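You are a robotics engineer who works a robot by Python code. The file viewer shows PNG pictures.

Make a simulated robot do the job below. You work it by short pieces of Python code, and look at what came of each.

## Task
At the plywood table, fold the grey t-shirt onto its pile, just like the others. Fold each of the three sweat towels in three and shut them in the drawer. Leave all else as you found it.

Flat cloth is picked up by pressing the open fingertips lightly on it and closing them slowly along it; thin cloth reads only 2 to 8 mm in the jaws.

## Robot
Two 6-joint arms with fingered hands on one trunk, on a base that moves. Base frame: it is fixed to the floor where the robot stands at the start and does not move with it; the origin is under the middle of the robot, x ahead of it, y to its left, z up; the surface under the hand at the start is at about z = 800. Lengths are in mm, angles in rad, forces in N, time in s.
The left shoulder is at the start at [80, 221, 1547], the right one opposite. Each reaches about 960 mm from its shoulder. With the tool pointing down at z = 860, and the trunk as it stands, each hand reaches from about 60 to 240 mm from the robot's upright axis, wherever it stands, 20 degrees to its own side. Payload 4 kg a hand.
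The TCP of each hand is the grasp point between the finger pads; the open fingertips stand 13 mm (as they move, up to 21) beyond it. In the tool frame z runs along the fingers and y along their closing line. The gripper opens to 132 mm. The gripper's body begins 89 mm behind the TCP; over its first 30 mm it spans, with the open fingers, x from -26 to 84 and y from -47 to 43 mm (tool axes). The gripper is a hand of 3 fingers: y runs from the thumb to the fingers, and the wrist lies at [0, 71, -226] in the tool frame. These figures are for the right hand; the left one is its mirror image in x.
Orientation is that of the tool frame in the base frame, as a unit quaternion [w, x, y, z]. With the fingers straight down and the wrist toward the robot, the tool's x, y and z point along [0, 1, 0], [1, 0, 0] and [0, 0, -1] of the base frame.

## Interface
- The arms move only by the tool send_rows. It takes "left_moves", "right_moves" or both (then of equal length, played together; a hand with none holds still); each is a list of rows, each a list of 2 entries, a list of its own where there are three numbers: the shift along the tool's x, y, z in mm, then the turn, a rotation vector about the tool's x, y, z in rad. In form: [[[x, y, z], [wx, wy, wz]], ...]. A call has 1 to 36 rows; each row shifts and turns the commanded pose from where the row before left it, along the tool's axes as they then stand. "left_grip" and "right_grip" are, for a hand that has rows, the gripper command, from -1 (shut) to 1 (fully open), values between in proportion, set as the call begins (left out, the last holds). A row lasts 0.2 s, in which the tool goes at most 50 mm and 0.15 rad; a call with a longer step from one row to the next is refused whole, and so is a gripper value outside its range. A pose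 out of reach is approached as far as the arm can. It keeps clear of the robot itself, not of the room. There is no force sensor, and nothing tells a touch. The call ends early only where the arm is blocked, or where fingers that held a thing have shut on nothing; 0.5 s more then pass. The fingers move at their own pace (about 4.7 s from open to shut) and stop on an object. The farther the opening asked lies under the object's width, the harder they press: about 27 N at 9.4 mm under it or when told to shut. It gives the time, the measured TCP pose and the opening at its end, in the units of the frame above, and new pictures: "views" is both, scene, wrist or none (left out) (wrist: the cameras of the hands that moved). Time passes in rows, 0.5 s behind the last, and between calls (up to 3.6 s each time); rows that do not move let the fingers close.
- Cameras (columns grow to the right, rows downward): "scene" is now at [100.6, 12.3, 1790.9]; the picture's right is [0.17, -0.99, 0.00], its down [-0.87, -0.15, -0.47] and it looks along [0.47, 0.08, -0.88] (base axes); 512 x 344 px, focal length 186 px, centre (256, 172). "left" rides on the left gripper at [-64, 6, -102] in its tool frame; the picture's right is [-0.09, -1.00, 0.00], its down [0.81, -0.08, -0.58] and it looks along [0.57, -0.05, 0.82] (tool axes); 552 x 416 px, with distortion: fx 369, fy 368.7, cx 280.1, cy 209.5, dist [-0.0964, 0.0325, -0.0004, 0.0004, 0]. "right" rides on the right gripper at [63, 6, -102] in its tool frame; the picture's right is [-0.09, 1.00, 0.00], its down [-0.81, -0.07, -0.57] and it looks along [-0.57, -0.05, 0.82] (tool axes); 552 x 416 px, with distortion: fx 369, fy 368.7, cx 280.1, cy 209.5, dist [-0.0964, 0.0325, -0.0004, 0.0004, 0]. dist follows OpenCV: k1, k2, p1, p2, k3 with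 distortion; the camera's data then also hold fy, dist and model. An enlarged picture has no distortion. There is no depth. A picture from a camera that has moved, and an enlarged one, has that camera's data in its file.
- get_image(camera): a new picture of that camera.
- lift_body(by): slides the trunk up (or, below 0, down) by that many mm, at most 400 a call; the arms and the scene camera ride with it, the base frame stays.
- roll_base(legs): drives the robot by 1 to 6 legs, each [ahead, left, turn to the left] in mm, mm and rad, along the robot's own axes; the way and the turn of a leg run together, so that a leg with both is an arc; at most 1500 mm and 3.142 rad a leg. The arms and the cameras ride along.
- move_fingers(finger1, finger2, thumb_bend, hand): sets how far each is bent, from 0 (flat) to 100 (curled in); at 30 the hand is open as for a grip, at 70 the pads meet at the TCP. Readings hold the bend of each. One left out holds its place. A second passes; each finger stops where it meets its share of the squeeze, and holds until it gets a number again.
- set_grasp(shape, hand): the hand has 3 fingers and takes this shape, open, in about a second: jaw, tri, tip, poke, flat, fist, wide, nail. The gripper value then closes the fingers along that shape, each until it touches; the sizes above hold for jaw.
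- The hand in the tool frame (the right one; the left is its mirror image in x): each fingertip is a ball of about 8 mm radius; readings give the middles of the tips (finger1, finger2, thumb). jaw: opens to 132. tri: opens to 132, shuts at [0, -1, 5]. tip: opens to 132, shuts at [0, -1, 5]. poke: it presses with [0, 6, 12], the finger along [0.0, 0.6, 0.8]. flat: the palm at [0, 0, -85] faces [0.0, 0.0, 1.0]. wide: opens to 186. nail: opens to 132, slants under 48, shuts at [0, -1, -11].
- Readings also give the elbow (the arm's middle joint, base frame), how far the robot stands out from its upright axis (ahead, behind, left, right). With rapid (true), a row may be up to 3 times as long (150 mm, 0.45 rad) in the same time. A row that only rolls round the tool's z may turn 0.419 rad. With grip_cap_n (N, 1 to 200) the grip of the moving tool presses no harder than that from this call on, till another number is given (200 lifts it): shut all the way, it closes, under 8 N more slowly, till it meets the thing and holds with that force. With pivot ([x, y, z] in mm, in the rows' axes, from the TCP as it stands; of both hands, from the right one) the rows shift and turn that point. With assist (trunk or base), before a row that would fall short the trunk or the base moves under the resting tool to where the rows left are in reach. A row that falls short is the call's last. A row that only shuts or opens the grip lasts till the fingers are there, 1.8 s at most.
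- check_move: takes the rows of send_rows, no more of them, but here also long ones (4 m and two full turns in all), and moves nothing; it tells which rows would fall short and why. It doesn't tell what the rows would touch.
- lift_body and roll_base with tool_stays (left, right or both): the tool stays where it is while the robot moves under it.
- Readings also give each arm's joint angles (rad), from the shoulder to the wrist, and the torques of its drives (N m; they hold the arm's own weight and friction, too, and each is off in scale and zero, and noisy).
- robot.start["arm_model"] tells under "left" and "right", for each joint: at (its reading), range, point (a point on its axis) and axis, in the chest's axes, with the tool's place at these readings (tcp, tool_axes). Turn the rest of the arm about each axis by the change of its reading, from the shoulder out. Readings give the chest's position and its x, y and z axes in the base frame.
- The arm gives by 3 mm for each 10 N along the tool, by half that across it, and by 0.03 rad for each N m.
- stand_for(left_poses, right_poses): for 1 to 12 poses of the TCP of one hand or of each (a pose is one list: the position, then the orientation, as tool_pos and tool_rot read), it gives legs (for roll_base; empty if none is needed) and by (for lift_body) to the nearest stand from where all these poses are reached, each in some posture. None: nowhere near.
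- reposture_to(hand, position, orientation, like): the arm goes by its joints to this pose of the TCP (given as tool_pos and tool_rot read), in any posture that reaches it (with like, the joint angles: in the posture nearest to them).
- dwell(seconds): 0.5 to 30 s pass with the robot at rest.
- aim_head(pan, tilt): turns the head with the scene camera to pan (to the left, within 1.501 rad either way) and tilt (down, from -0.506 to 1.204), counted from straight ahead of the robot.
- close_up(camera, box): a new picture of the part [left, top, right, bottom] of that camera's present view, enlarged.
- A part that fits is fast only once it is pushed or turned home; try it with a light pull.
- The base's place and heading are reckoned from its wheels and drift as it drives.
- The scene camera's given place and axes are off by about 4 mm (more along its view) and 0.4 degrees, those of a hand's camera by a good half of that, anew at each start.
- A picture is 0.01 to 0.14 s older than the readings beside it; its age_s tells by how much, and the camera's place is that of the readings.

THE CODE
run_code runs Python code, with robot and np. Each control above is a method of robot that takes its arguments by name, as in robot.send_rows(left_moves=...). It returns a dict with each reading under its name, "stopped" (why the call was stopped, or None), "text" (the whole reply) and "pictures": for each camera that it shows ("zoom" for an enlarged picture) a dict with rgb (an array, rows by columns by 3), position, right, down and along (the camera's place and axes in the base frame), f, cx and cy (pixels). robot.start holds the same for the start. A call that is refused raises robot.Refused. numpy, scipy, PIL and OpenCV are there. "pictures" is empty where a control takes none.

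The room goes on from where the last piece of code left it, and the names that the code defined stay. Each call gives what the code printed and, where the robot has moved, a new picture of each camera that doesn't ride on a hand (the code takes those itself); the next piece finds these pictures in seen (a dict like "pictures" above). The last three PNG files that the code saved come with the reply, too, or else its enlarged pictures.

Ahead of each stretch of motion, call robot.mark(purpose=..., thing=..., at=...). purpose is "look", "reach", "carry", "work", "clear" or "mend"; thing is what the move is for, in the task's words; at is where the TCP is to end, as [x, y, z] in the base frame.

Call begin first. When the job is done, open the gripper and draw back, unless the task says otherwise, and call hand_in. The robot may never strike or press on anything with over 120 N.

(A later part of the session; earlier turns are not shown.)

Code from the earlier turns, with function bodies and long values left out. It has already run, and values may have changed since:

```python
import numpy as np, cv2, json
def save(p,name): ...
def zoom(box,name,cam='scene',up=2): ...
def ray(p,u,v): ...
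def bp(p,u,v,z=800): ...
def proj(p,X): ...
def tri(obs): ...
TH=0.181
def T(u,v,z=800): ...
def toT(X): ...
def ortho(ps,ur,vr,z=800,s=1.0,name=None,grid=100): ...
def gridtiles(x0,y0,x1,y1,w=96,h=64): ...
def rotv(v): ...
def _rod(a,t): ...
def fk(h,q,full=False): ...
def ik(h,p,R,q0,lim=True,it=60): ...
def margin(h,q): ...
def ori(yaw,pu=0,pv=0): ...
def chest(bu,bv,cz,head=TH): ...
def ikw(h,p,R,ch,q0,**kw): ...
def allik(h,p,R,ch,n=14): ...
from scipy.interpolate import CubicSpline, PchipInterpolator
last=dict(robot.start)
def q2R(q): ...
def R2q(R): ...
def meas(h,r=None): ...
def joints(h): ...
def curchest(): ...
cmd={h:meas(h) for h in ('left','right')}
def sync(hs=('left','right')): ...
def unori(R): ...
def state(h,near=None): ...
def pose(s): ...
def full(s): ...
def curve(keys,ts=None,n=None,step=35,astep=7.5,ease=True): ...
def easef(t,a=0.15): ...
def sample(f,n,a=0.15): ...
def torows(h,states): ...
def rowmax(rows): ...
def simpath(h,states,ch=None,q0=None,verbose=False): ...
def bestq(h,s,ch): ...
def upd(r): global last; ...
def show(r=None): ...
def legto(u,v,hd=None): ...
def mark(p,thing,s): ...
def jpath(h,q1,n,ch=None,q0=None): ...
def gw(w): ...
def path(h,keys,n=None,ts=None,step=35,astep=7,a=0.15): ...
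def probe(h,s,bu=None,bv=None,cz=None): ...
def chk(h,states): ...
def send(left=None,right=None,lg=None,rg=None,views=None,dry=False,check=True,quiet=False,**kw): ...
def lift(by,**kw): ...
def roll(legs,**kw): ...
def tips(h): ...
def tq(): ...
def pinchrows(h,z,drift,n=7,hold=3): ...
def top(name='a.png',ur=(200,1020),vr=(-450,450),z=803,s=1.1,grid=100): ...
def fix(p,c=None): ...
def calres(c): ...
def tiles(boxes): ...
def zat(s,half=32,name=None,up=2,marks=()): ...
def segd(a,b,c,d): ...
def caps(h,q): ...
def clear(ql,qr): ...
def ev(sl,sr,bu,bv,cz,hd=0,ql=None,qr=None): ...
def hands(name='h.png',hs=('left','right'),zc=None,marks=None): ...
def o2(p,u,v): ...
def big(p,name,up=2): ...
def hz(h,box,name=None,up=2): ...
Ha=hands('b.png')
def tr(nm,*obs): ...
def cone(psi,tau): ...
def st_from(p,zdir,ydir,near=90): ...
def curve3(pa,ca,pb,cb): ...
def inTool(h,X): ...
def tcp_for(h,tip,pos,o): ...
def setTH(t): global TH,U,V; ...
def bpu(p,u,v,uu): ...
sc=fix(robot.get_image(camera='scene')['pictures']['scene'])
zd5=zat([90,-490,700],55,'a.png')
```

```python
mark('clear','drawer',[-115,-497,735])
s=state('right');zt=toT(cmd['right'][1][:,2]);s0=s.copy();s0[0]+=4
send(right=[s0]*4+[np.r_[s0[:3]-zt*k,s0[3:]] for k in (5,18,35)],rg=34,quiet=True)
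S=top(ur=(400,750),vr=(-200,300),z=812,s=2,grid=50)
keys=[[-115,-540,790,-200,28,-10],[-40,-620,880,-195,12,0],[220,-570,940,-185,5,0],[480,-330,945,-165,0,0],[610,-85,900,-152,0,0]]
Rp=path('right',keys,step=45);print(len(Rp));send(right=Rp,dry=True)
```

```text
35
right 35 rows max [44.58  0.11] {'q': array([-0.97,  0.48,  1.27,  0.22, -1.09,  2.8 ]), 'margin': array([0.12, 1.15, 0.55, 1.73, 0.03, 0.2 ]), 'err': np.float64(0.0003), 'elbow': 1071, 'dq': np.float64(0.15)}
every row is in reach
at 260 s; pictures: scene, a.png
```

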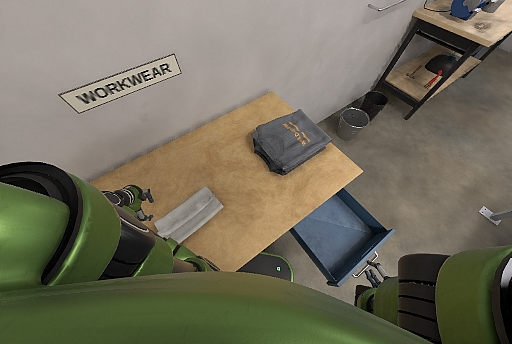

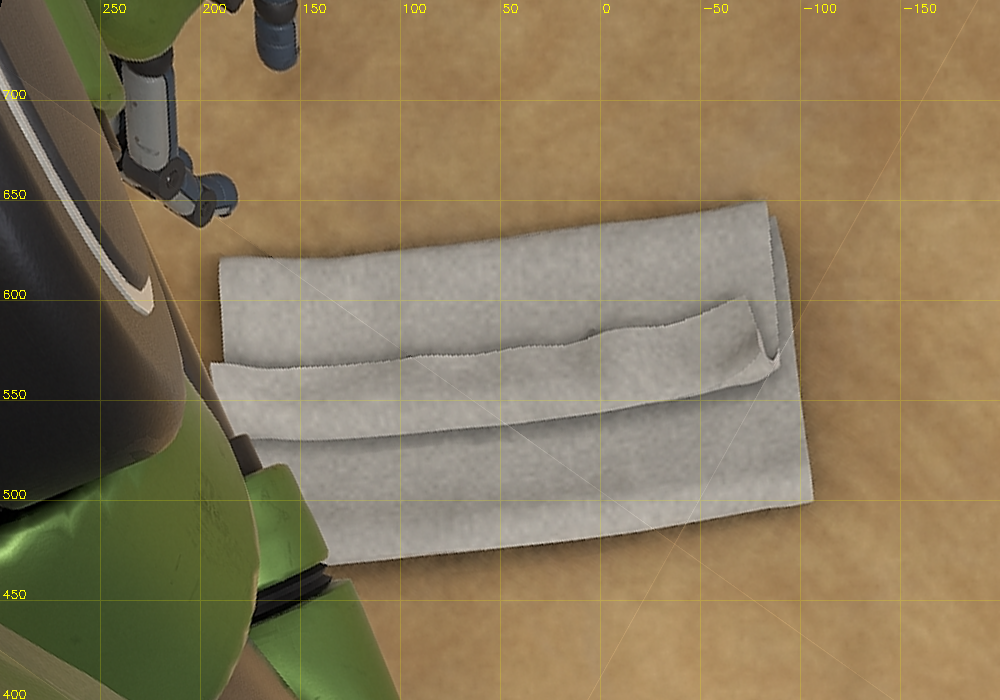

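```python
mark('reach','white sweat towel',[631,-45,820])
keys[-1]=[625,-50,925,-149,-4,-3]
Rp=path('right',keys,n=36);Lp=path('left',[[610,150,925,155,-6,3]],n=36)
send(Lp,Rp,lg=44,rg=44)
lift(-65)
H=hands(zc=808)
```

```text
left T [611.  150.8 924.7 155.   -6.3   3. ] err [ 1.   0.8 -0.3] w 43.8 q [ 1.08 -0.27  2.29  0.38 -1.57  2.49]
right T [ 625.1  -49.3  925.5 -149.    -3.8   -3. ] err [0.1 0.7 0.5] w 43.0 q [-1.03  0.6   1.17  0.17 -1.18  2.83]
base [107.  -8.] -0.779 cz 1415.3 t 268.4 stopped None
left T [611.5 150.9 860.  155.   -6.2   2.9] err [0. 0. 0.] w 43.8 q [ 1.08 -0.27  2.29  0.38 -1.57  2.49]
right T [ 624.9  -48.9  861.1 -149.    -3.9   -3. ] err [0. 0. 0.] w 43.0 q [-1.03  0.6   1.17  0.17 -1.18  2.83]
base [107.  -8.] -0.779 cz 1350.7 t 269.7 stopped None
at 270 s; pictures: scene, h.png
```

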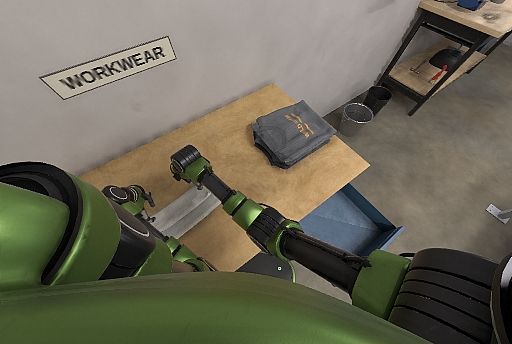

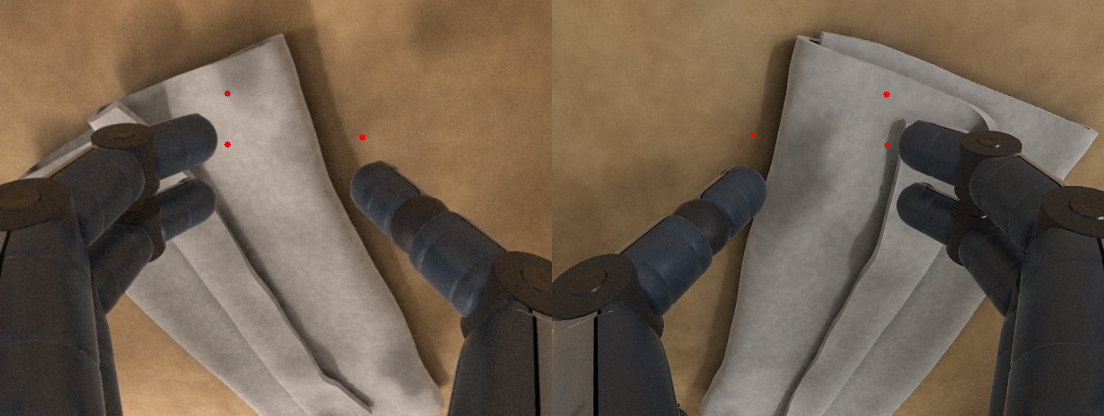

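```python
send(path('left',[[604,151,820,156,-9.5,4.3]],n=5),path('right',[[631,-46,820,-149,-9,-5.5]],n=5));tq()
mark('carry','white sweat towel',[130,-605,690])
send(pinchrows('left',821,-12,n=6),pinchrows('right',821,-12,n=6),lg=0,rg=0);H=hands('b.png')
Lp=path('left',[[585,152,880,150,2,2],[590,150,985,138,22,0]],n=12);Rp=path('right',[[608,-50,880,-148,2,-2],[596,-50,985,-143,22,0]],n=12)
send(Lp,Rp,dry=True);send(Lp,Rp)
H=hands();zs=zat([600,50,900],40,'a.png')
```

```text
left T [603.7 150.9 819.6 156.2  -9.1   4.4] err [-0.3 -0.1 -0.4] w 43.8 q [ 1.05 -0.3   2.2   0.32 -1.48  2.5 ]
right T [ 630.4  -46.2  820.8 -149.    -8.9   -5.5] err [-0.6 -0.2  0.8] w 43.3 q [-1.04  0.7   0.88  0.15 -1.09  2.82]
base [107.  -8.] -0.779 cz 1350.9 t 271.2 stopped None
   tq [0.21, 1.67, 1.21, 7.42, 0.54, 0.32, -0.41] [0.21, 18.92, -0.5, 6.4, 0.21, 0.52, -0.26] 
   tipz [819.79 819.82 809.83] [821.05 821.49 811.32] [57.0, 57.0, 57.0] [56.0, 57.0, 57.0]
left T [592.4 155.3 822.1 156.2  -9.2   4.3] err [-0.6 -0.6  1.1] w 0.0 q [ 1.08 -0.32  2.22  0.33 -1.49  2.47]
right T [ 620.4  -52.4  822.3 -149.    -8.9   -5.5] err [-0.3 -0.2  1.3] w 0.0 q [-1.04  0.66  0.96  0.15 -1.13  2.82]
base [107.  -8.] -0.779 cz 1350.8 t 273.5 stopped None
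left 12 rows max [16.32  0.06] {'q': array([ 1.42, -0.44,  2.57,  0.89, -1.64,  2.02]), 'margin': array([0.45, 0.71, 0.  , 1.97, 0.37, 0.53]), 'err': np.float64(0.1606), 'elbow': 983, 'dq': np.float64(0.06)}
right 12 rows max [16.32  0.06] {'q': array([-1.05,  0.35,  1.82,  0.19, -1.16,  2.7 ]), 'margin': array([0.82, 1.5 , 0.75, 2.68, 0.82, 0.18]), 'err': np.float64(0.0001), 'elbow': 1012, 'dq': np.float64(0.12)}
left hand would fall short: row 9, 10, 11 (row 9: joint 3 at its end (1 is at the shoulder); short by 18.0 mm and 0.07 rad; the last pose is in reach with the trunk moved by 50.0 mm; with assist the robot looks for a place from which the rows are in reach)
left hand would fall short: row 9, 10, 11 (row 9: joint 3 at its end (1 is at the shoulder); short by 18.0 mm and 0.07 rad; the last pose is in reach with the trunk moved by 50.0 mm; with assist the robot looks for a place from which the rows are in reach)
Traceback (most recent call last):
  File "code97", line 6, in <module>
    send(Lp,Rp,dry=True);send(Lp,Rp)
                         ~~~~^^^^^^^
  File "code15", line 14, in send
    if bad and not dry: raise RuntimeError('would fall short')
                        ^^^^^^^^^^^^^^^^^^^^^^^^^^^^^^^^^^^^^^
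RuntimeError: would fall short
at 274 s; pictures: scene, b.png
```

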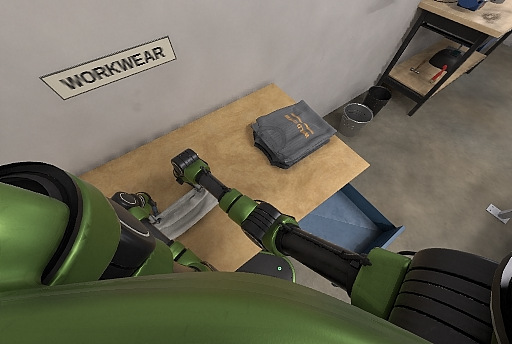

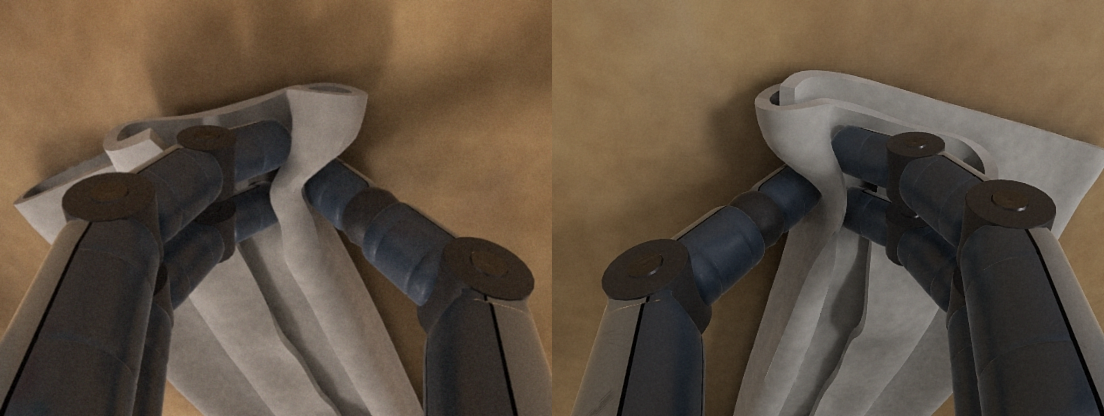

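```python
print(last['left_fingertips'],last['right_fingertips'])
Lp=path('left',[[596,138,870,150,-3,2]],n=5);Rp=path('right',[[612,-70,870,-152,-3,-3]],n=5)
send(Lp,Rp)
H=hands();zl=hz('left',[130,20,430,245],'a.png');zr=hz('right',[130,20,430,245],'b.png')
```

```text
[[-12.6, 6.0, 6.0], [11.7, 6.1, 5.5], [-0.8, -14.0, 4.7]] [[12.2, 8.4, 6.0], [-12.1, 8.4, 5.4], [0.3, -11.8, 4.7]]
left T [595.4 137.6 869.4 150.   -2.8   2.2] err [-0.6 -0.4 -0.6] w 1.3 q [ 1.09 -0.35  2.37  0.45 -1.55  2.41]
right T [ 611.2  -70.5  869.3 -151.9   -3.3   -3.1] err [-0.8 -0.5 -0.7] w 0.0 q [-1.01  0.54  1.3   0.14 -1.23  2.87]
base [107.  -8.] -0.779 cz 1350.8 t 275.9 stopped None
at 276 s; pictures: scene, h.png, a.png, b.png
```

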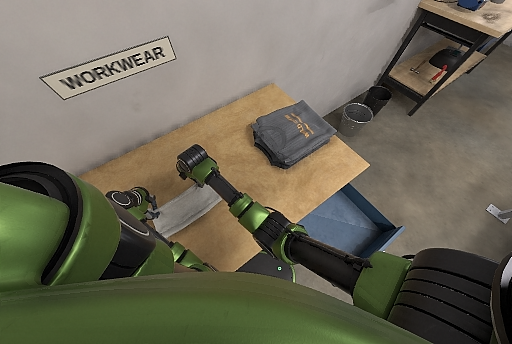

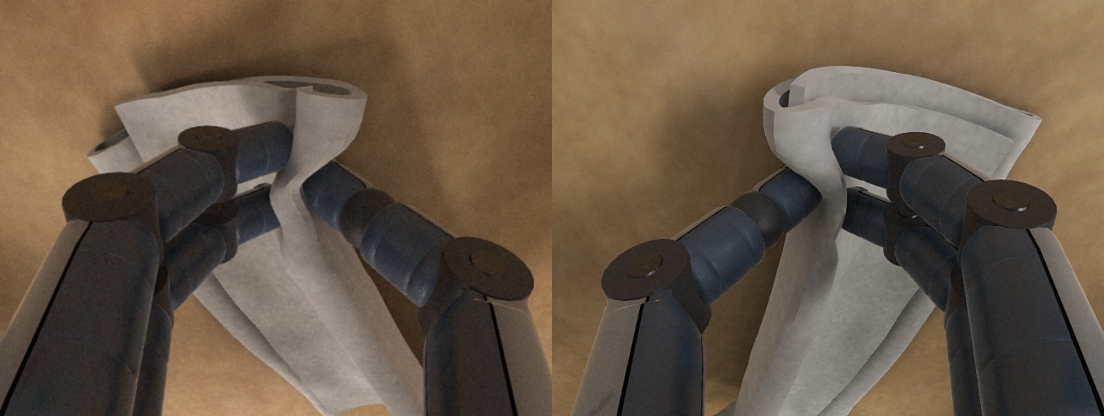

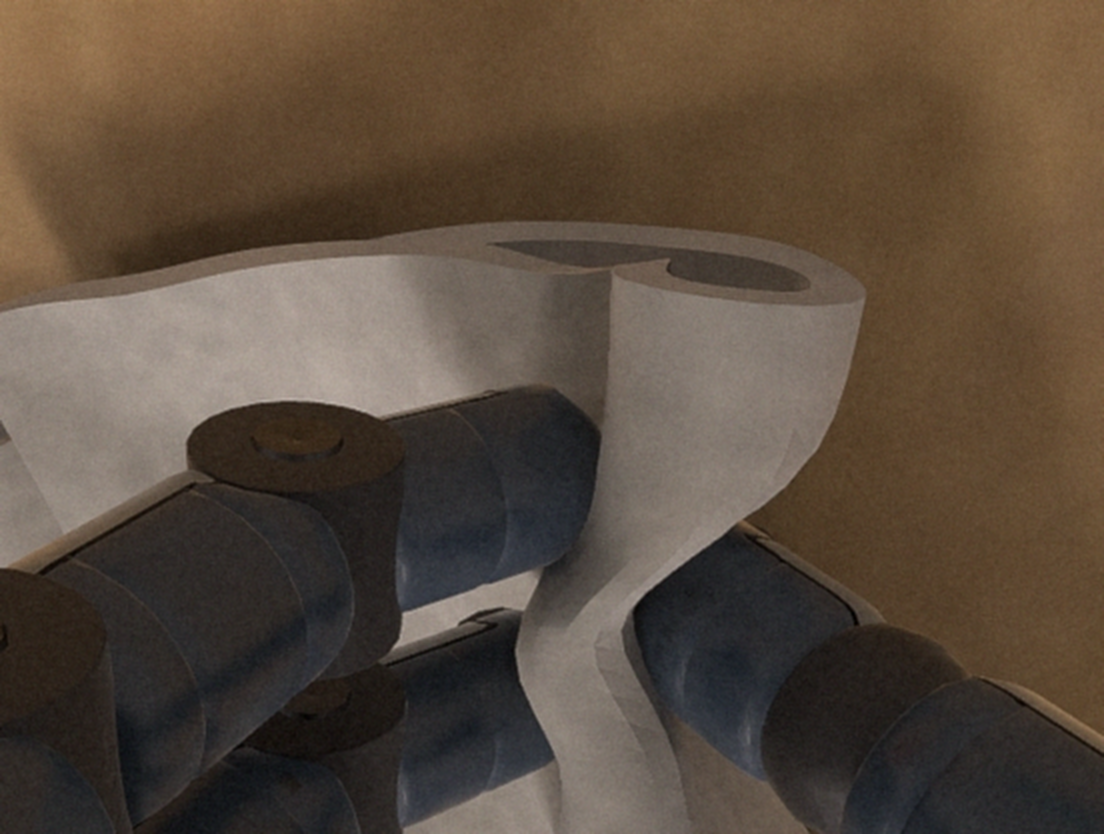

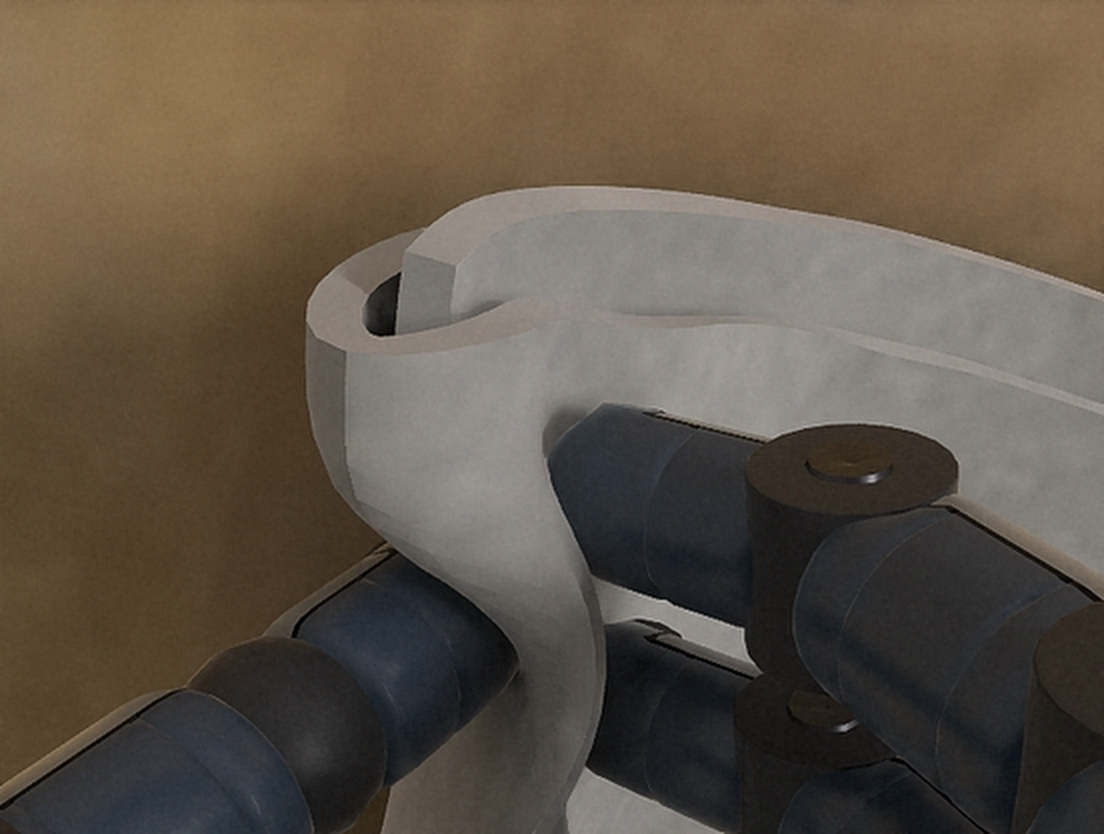

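```python
def pairstate():
    l,r=state('left'),state('right');d=l[:2]-r[:2];a=np.degrees(np.arctan2(-d[0],d[1]))
    return (l[:3]+r[:3])/2,a,np.linalg.norm(d)
def relo(s,a):
    c,sn=np.cos(np.radians(a)),np.sin(np.radians(a));return [s[3]-a,c*s[4]+sn*s[5],-sn*s[4]+c*s[5]]
def pair(keys,n,ts=None,a=0.15):
    """keys: [u,v,z,angle,sep, relori left(3), relori right(3)]"""
    c,an,sep=pairstate();K=[np.r_[c,an,sep,relo(state('left'),an),relo(state('right'),an),state('left')[2]-c[2]]]+[np.r_[k,0] for k in keys]
    K=np.array(K,float)
    if ts is None: ts=np.r_[0,np.cumsum(np.linalg.norm(np.diff(K[:,:3],axis=0),axis=1)+1)]
    f=PchipInterpolator(np.array(ts)/ts[-1],K,axis=0);L,R=[],[]
    for k in sample(f,n,a):
        c,sn=np.cos(np.radians(k[3])),np.sin(np.radians(k[3]));d=np.array([-sn*k[4]/2,c*k[4]/2,k[11]])
        for out,sg,o in ((L,1,k[5:8]),(R,-1,k[8:11])): out.append(np.r_[k[:3]+sg*d,o[0]+k[3],c*o[1]-sn*o[2],sn*o[1]+c*o[2]])
    return L,R
print(pairstate())
Lp,Rp=pair([[605,-60,950,-5,207,146,8,0,-146,8,0],[560,-230,985,-28,206,145,12,0,-145,12,0],[455,-355,985,-45,206,145,12,0,-145,12,0]],20)
send(Lp,Rp,dry=True);send(Lp,Rp)
H=hands();zs=zat([450,-350,900],40,'a.png')
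```

```text
(array([604.,  34., 870.]), np.float64(4.398705354995532), np.float64(208.61447696648477))
left 20 rows max [30.08  0.07] {'q': array([-0.25,  0.04,  2.32,  0.19, -1.5 ,  2.81]), 'margin': array([0.8 , 0.8 , 0.  , 2.41, 0.45, 0.19]), 'err': np.float64(0.001), 'elbow': 974, 'dq': np.float64(0.1)}
right 20 rows max [29.84  0.07] {'q': array([-0.23,  0.03,  2.33,  0.2 , -1.5 ,  2.8 ]), 'margin': array([0.87, 1.18, 0.24, 2.58, 0.51, 0.15]), 'err': np.float64(0.0002), 'elbow': 1004, 'dq': np.float64(0.1)}
left hand would fall short: row 6 (row 6: joint 3 at its end (1 is at the shoulder); short by 15.0 mm and 0.035 rad; the last pose is in reach with the trunk moved by 200.0 mm; with assist the robot looks for a place from which the rows are in reach)
left hand would fall short: row 6 (row 6: joint 3 at its end (1 is at the shoulder); short by 15.0 mm and 0.035 rad; the last pose is in reach with the trunk moved by 200.0 mm; with assist the robot looks for a place from which the rows are in reach)
Traceback (most recent call last):
  File "code99", line 19, in <module>
    send(Lp,Rp,dry=True);send(Lp,Rp)
                         ~~~~^^^^^^^
  File "code15", line 14, in send
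    if bad and not dry: raise RuntimeError('would fall short')
                        ^^^^^^^^^^^^^^^^^^^^^^^^^^^^^^^^^^^^^^
RuntimeError: would fall short
at 276 s; pictures: scene
```

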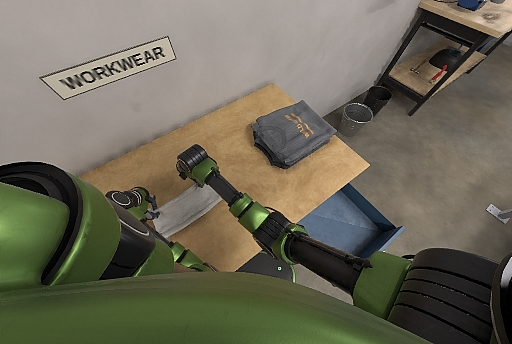

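```python
Lp,Rp=pair([[635,-60,945,-7,207,146,4,0,-146,4,0],[580,-240,985,-30,206,145,10,0,-145,10,0],[460,-360,985,-45,206,145,12,0,-145,12,0]],20)
send(Lp,Rp)
H=hands();zs=zat([450,-350,900],40,'a.png')
```

```text
left T [ 531.6 -287.7  983.6  100.2    8.6   -8.5] err [-1.3 -0.6 -1.4] w 1.1 q [-0.26  0.04  2.32  0.18 -1.49  2.81]
right T [ 387.7 -433.7  983.8  170.3    8.2   -8.6] err [ 0.6 -0.8 -1.2] w 0.0 q [-0.24  0.04  2.32  0.2  -1.5   2.79]
base [107.  -8.] -0.779 cz 1350.8 t 281.2 stopped None
at 281 s; pictures: scene, h.png, a.png
```

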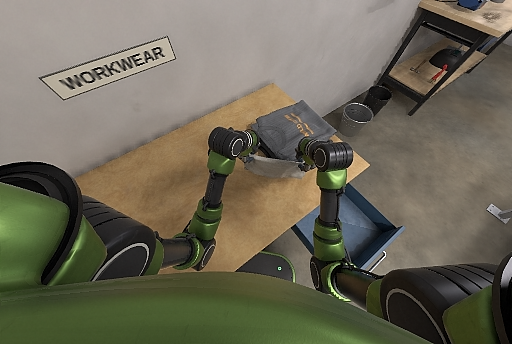

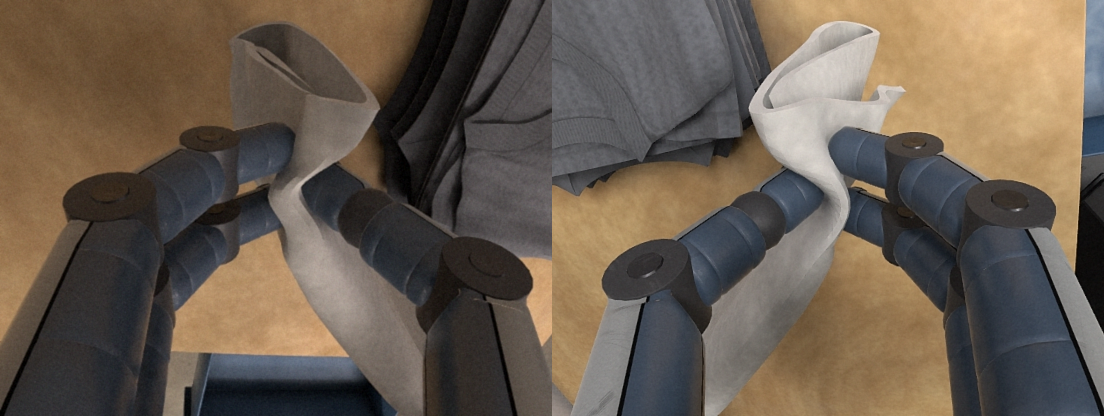

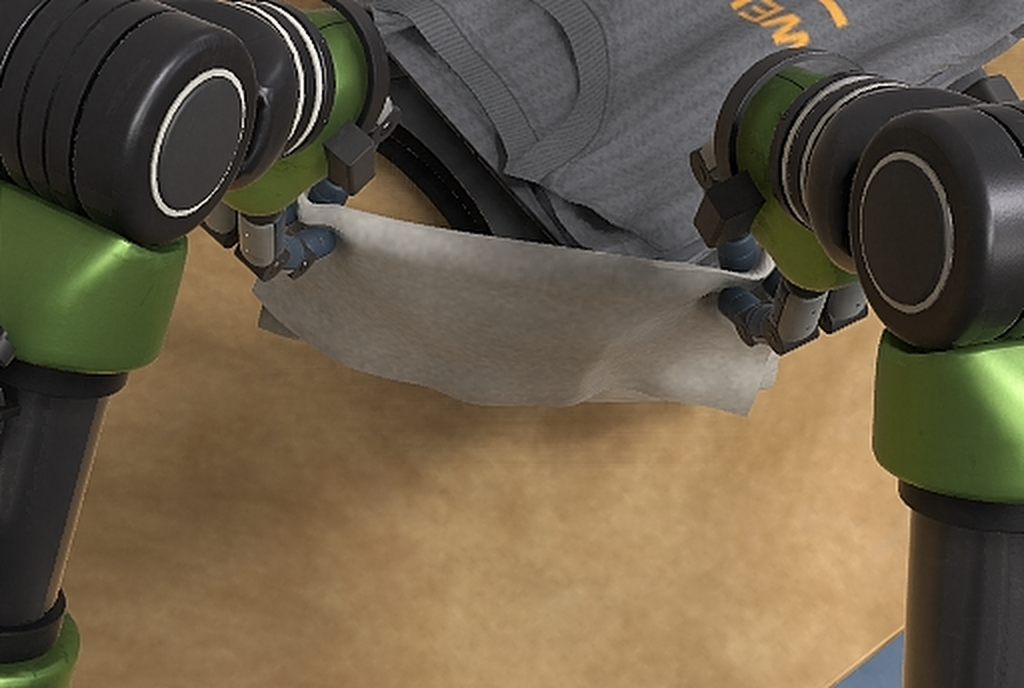

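```python
def legs(*pts):
    sv=last['robot x, y, heading'];out=[]
    for u,v,hd in pts:
        out.append(legto(u,v,TH+np.radians(hd)));p=T(u,v,0);last['robot x, y, heading']=[p[0],p[1],TH+np.radians(hd)]
    last['robot x, y, heading']=sv;return out
lg_=legs((-280,-130,-15),(-380,-505,0));print(lg_)
roll(lg_)
S=top(ur=(-150,400),vr=(-800,-200),z=760,s=1.5,grid=50);H=hands()
```

```text
[[-278.5041120193129, -301.8260983313493, 0.5174006122008505], [-50.34080361687519, -385.9456774995166, 0.2617993877991494]]
left T [ 127.9 -402.   983.5  144.5   12.    -0.1] err [0. 0. 0.] w 1.3 q [-0.26  0.04  2.32  0.19 -1.5   2.81]
right T [ 127.2 -606.9  984.2 -145.4   11.9   -0.1] err [0. 0. 0.] w 0.0 q [-0.23  0.04  2.32  0.21 -1.5   2.8 ]
base [-367. -498.] -0.002 cz 1350.8 t 286.0 stopped None
at 287 s; pictures: scene, a.png, h.png
```

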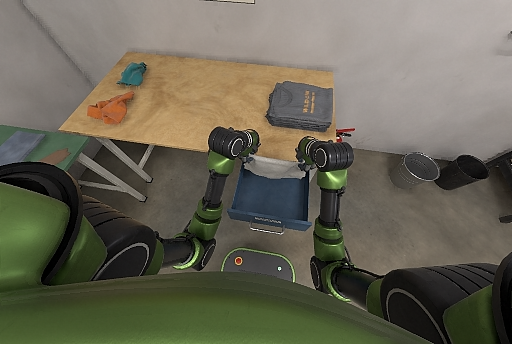

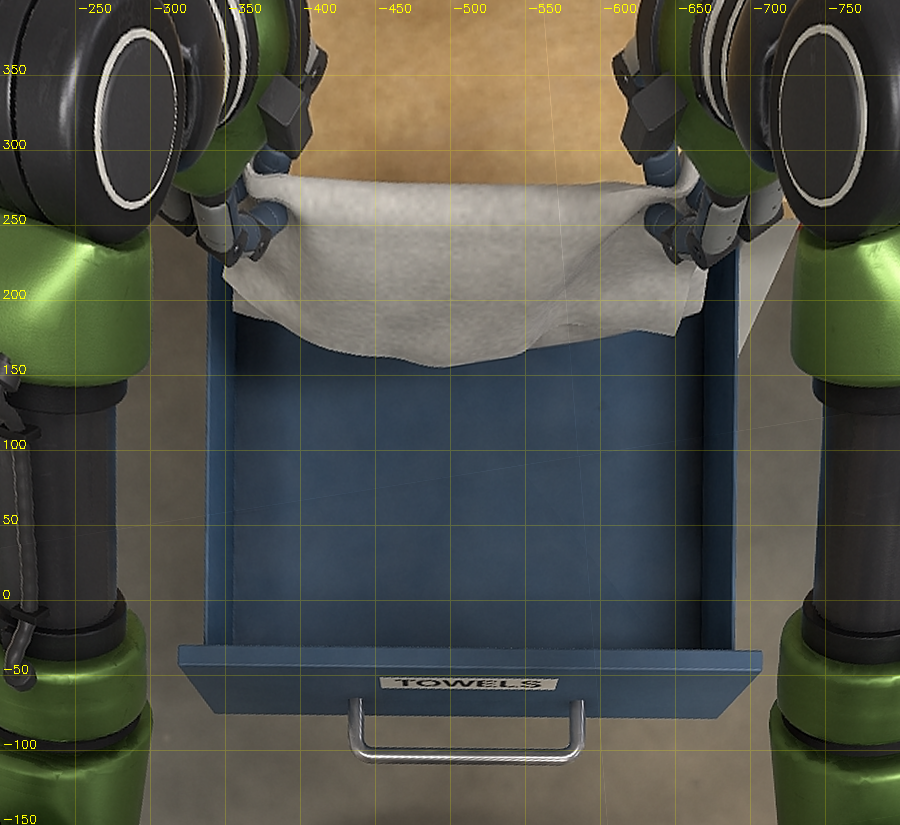

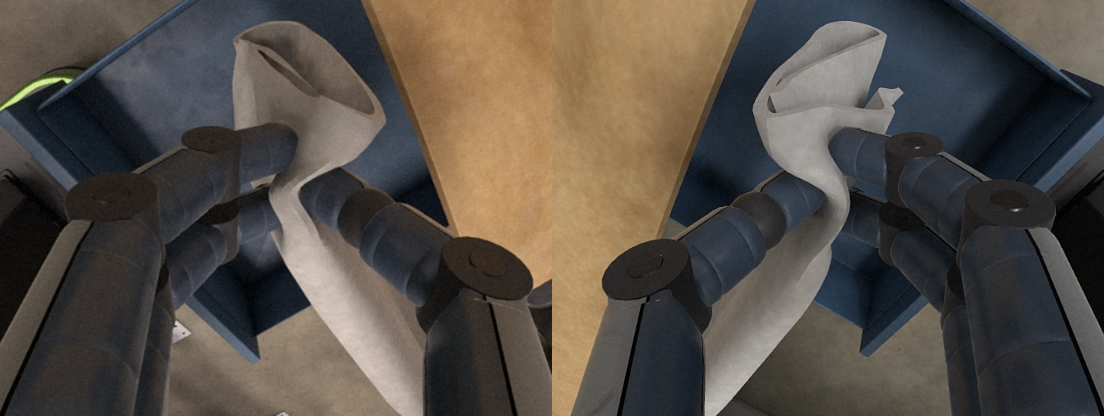

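```python
Lp,Rp=pair([[50,-512,905,0,205,145,8,0,-145,8,0],[10,-513,815,0,205,145,6,0,-145,6,0],[70,-513,752,0,205,145,8,0,-145,8,0],[135,-513,700,0,205,145,10,0,-145,10,0]],20)
send(Lp,Rp,dry=True);send(Lp,Rp)
S=top(ur=(-150,400),vr=(-800,-200),z=675,s=1.5,grid=50);H=hands()
```

```text
left 20 rows max [25.55  0.01] {'q': array([-0.26, -0.09,  1.59,  0.29, -0.69,  2.62]), 'margin': array([1.48, 0.77, 0.22, 2.57, 0.52, 0.12]), 'err': np.float64(0.0001), 'elbow': 1000000000, 'dq': np.float64(0.08)}
right 20 rows max [25.55  0.01] {'q': array([-0.2 , -0.1 ,  1.6 ,  0.37, -0.71,  2.5 ]), 'margin': array([1.58, 0.76, 0.21, 2.49, 0.51, 0.2 ]), 'err': np.float64(0.0001), 'elbow': 1000000000, 'dq': np.float64(0.08)}
every row is in reach
left T [ 134.4 -411.9  700.5  144.9    9.9    0.2] err [-0.6 -1.4  0.5] w 1.3 q [-0.27 -0.1   1.61  0.28 -0.69  2.63]
right T [ 134.8 -617.2  700.2 -145.3    9.9    0.3] err [-0.2 -1.7  0.2] w 0.0 q [-0.2  -0.11  1.61  0.38 -0.72  2.51]
base [-367. -498.] -0.002 cz 1350.8 t 291.5 stopped None
at 292 s; pictures: scene, a.png, h.png
```

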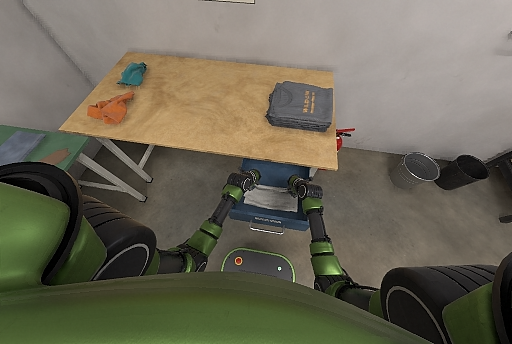

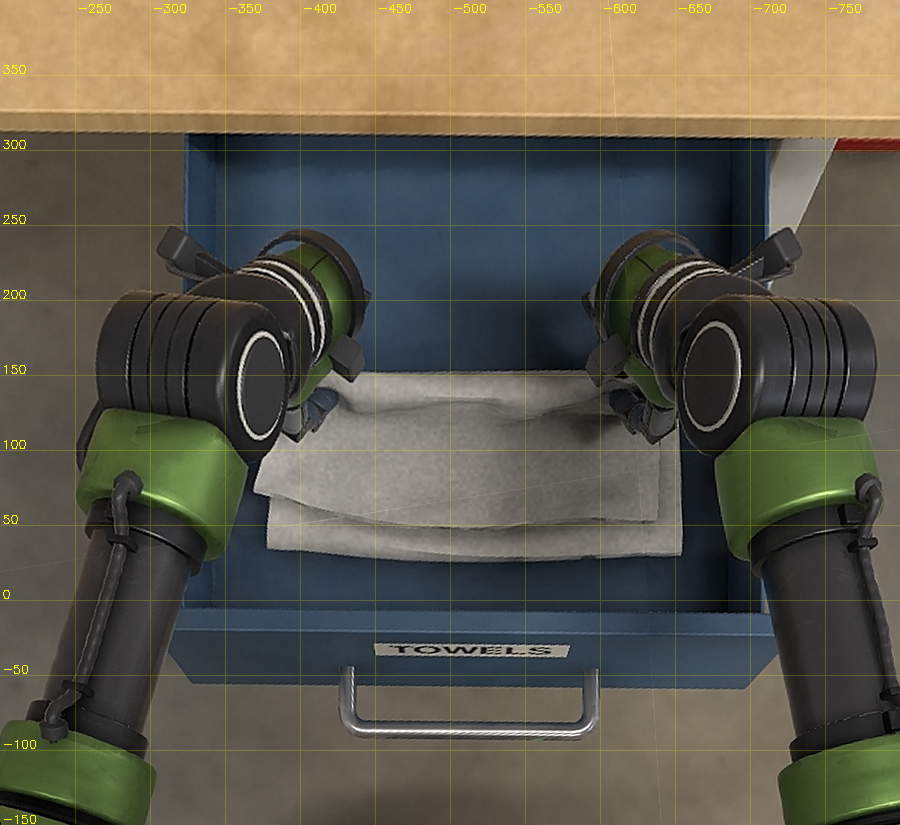

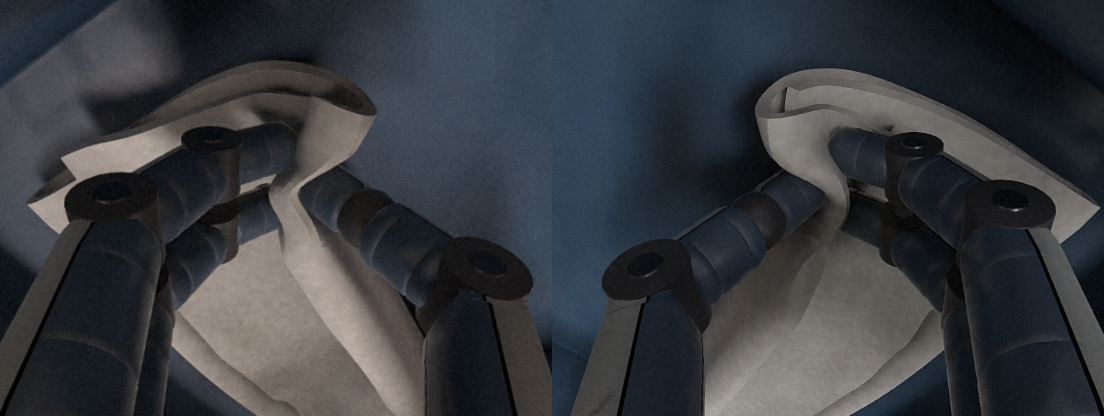

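```python
Lp,Rp=pair([[154,-513,696,0,205,145,6,0,-145,6,0]],3);send(Lp,Rp,quiet=True)
mark('clear','white sweat towel',[130,-620,950])
Lp,Rp=pair([[165,-513,700,0,198,145,6,0,-145,6,0],[160,-513,740,0,200,145,8,0,-145,8,0],[135,-513,850,0,210,145,10,0,-145,10,0],[150,-510,950,0,330,145,14,0,-145,14,0]],19,ts=[0,6,9,13.5,19],a=0.08)
send(Lp,Rp,lg=40,rg=40)
S=top(ur=(-150,400),vr=(-800,-200),z=685,s=1.5,grid=50)
Sp=top('b.png',ur=(380,850),vr=(-850,-350),z=875,s=1.6,grid=50);zs=zat([590,-610,860],29,'c.png')
```

```text
left T [ 151.1 -346.8  950.4  144.9   14.     0. ] err [ 1.1 -1.8  0.4] w 40.7 q [-0.07 -0.01  2.24  0.32 -1.38  2.64]
right T [ 150.6 -676.2  949.7 -145.    13.9    0.2] err [ 0.6 -1.2 -0.3] w 41.9 q [-0.02 -0.    2.23  0.38 -1.4   2.59]
base [-367. -498.] -0.002 cz 1350.8 t 298.0 stopped None
at 298 s; pictures: scene, a.png, b.png, c.png
```

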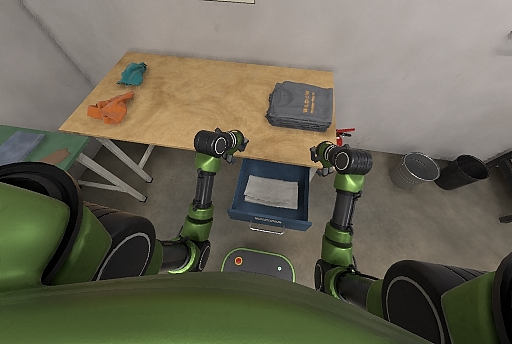

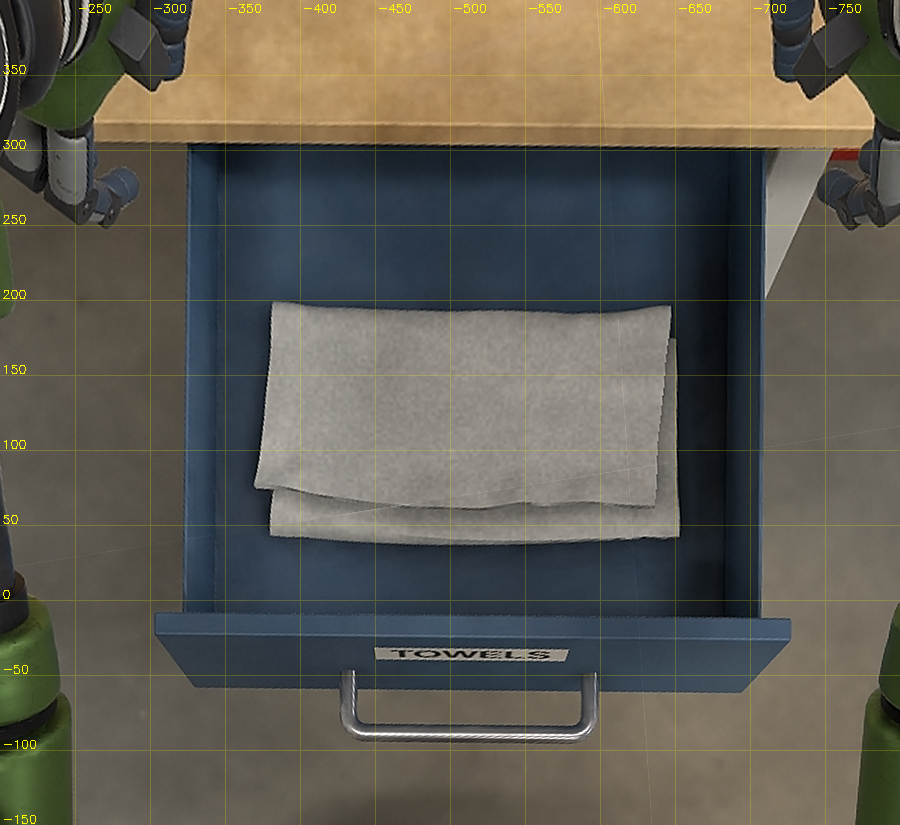

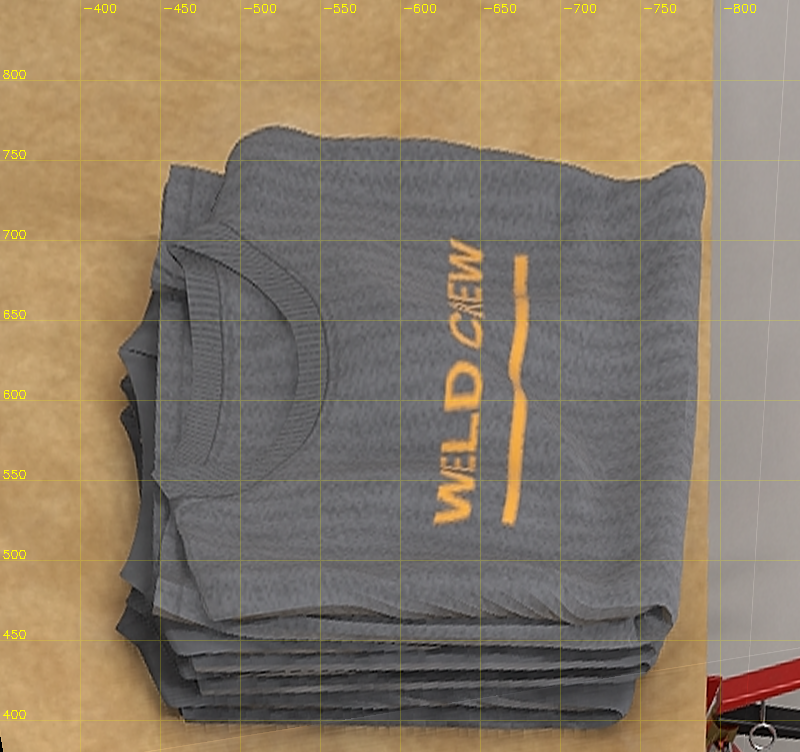

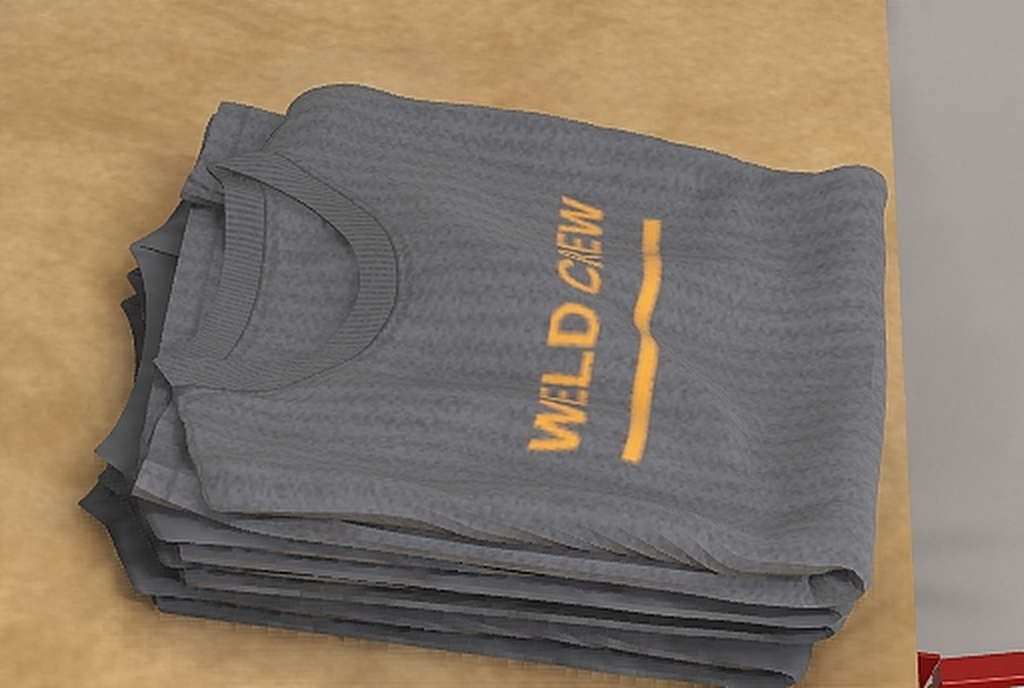

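```python
zo0=zat([460,510,820],29,'a.png');zt0=zat([750,510,820],29,'b.png')
sc=gridtiles(0,100,200,210);ortho(sc,(-400,450),(300,1300),z=750,s=0.9,name='c.png');
```

```text
at 298 s; pictures: a.png, b.png, c.png
```

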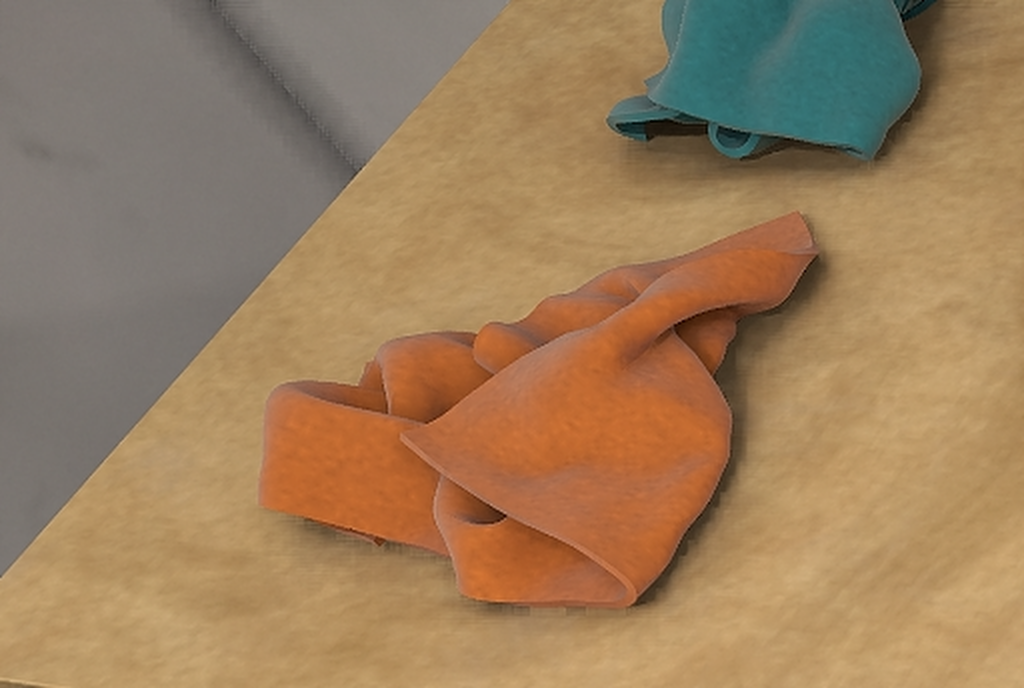

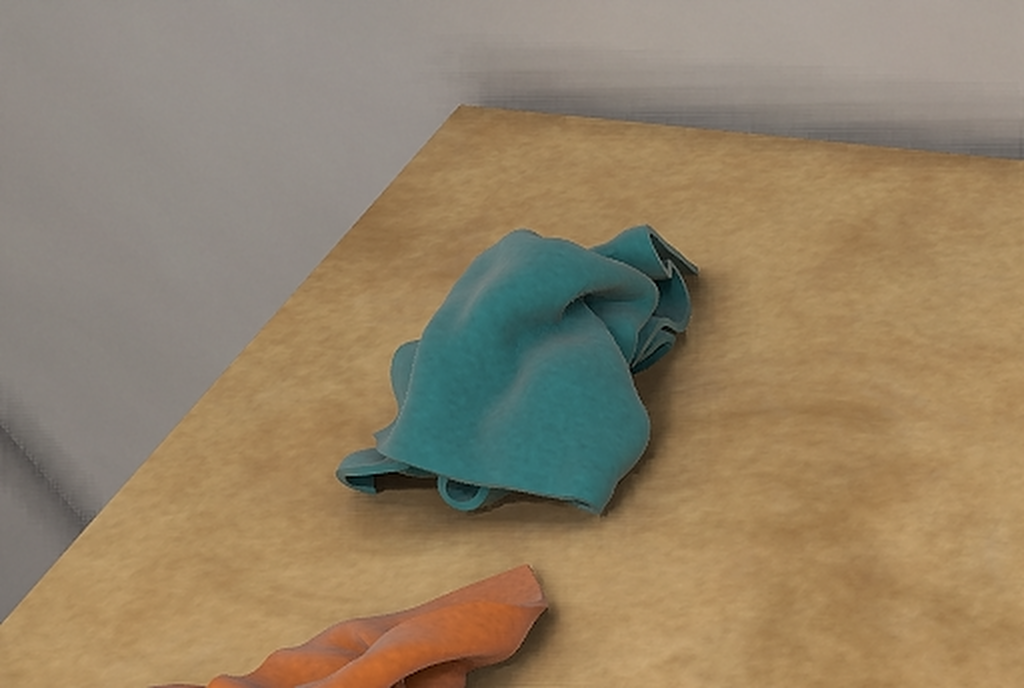

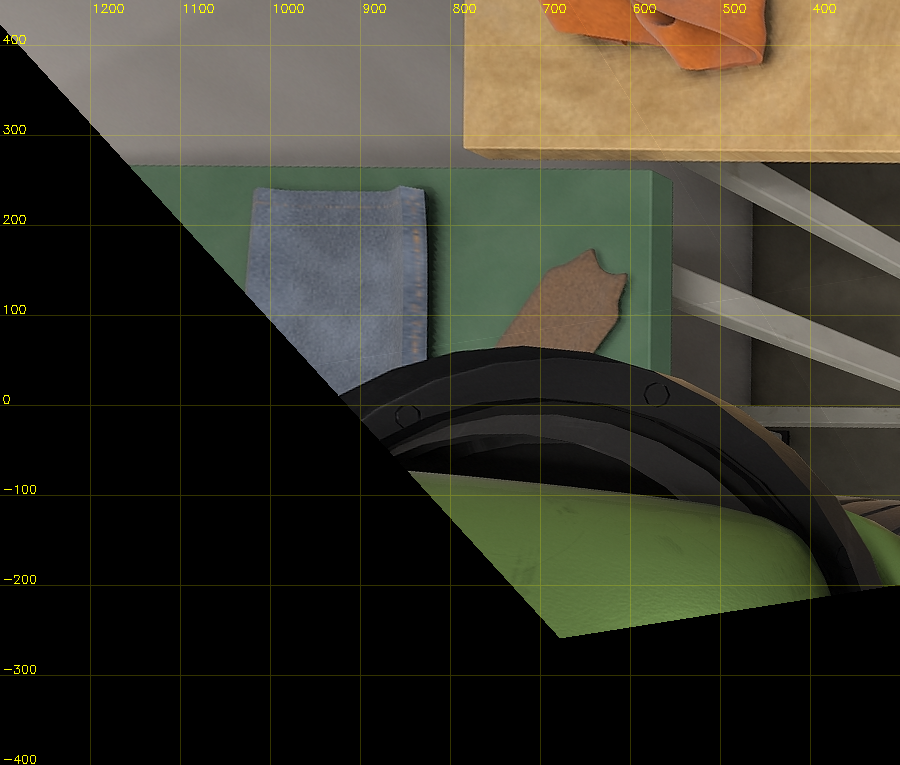

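```python
mark('reach','orange sweat towel',[385,535,850])
lift(75)
roll(legs((-300,-110,0),(90,180,0)))
S=top(ur=(200,1000),vr=(200,780),z=815,s=1.2,grid=50);H=hands()
```

```text
left T [ 151.1 -346.7 1024.3  144.9   14.     0.1] err [0. 0. 0.] w 40.7 q [-0.07 -0.01  2.24  0.32 -1.38  2.64]
right T [ 150.9 -676.8 1023.9 -145.1   13.8    0.1] err [0. 0. 0.] w 41.9 q [-0.02 -0.    2.23  0.38 -1.4   2.59]
base [-367. -498.] -0.002 cz 1425.6 t 299.6 stopped None
left T [ 610.6  326.3 1024.6  144.3   14.    -0. ] err [0. 0. 0.] w 40.7 q [-0.07 -0.01  2.24  0.32 -1.38  2.64]
right T [ 606.4   -3.2 1024.1 -145.7   13.8   -0.1] err [0. 0. 0.] w 41.9 q [-0.02 -0.    2.23  0.38 -1.4   2.59]
base [ 87. 182.] -0.024 cz 1425.6 t 305.1 stopped None
at 305 s; pictures: scene, a.png, h.png
```

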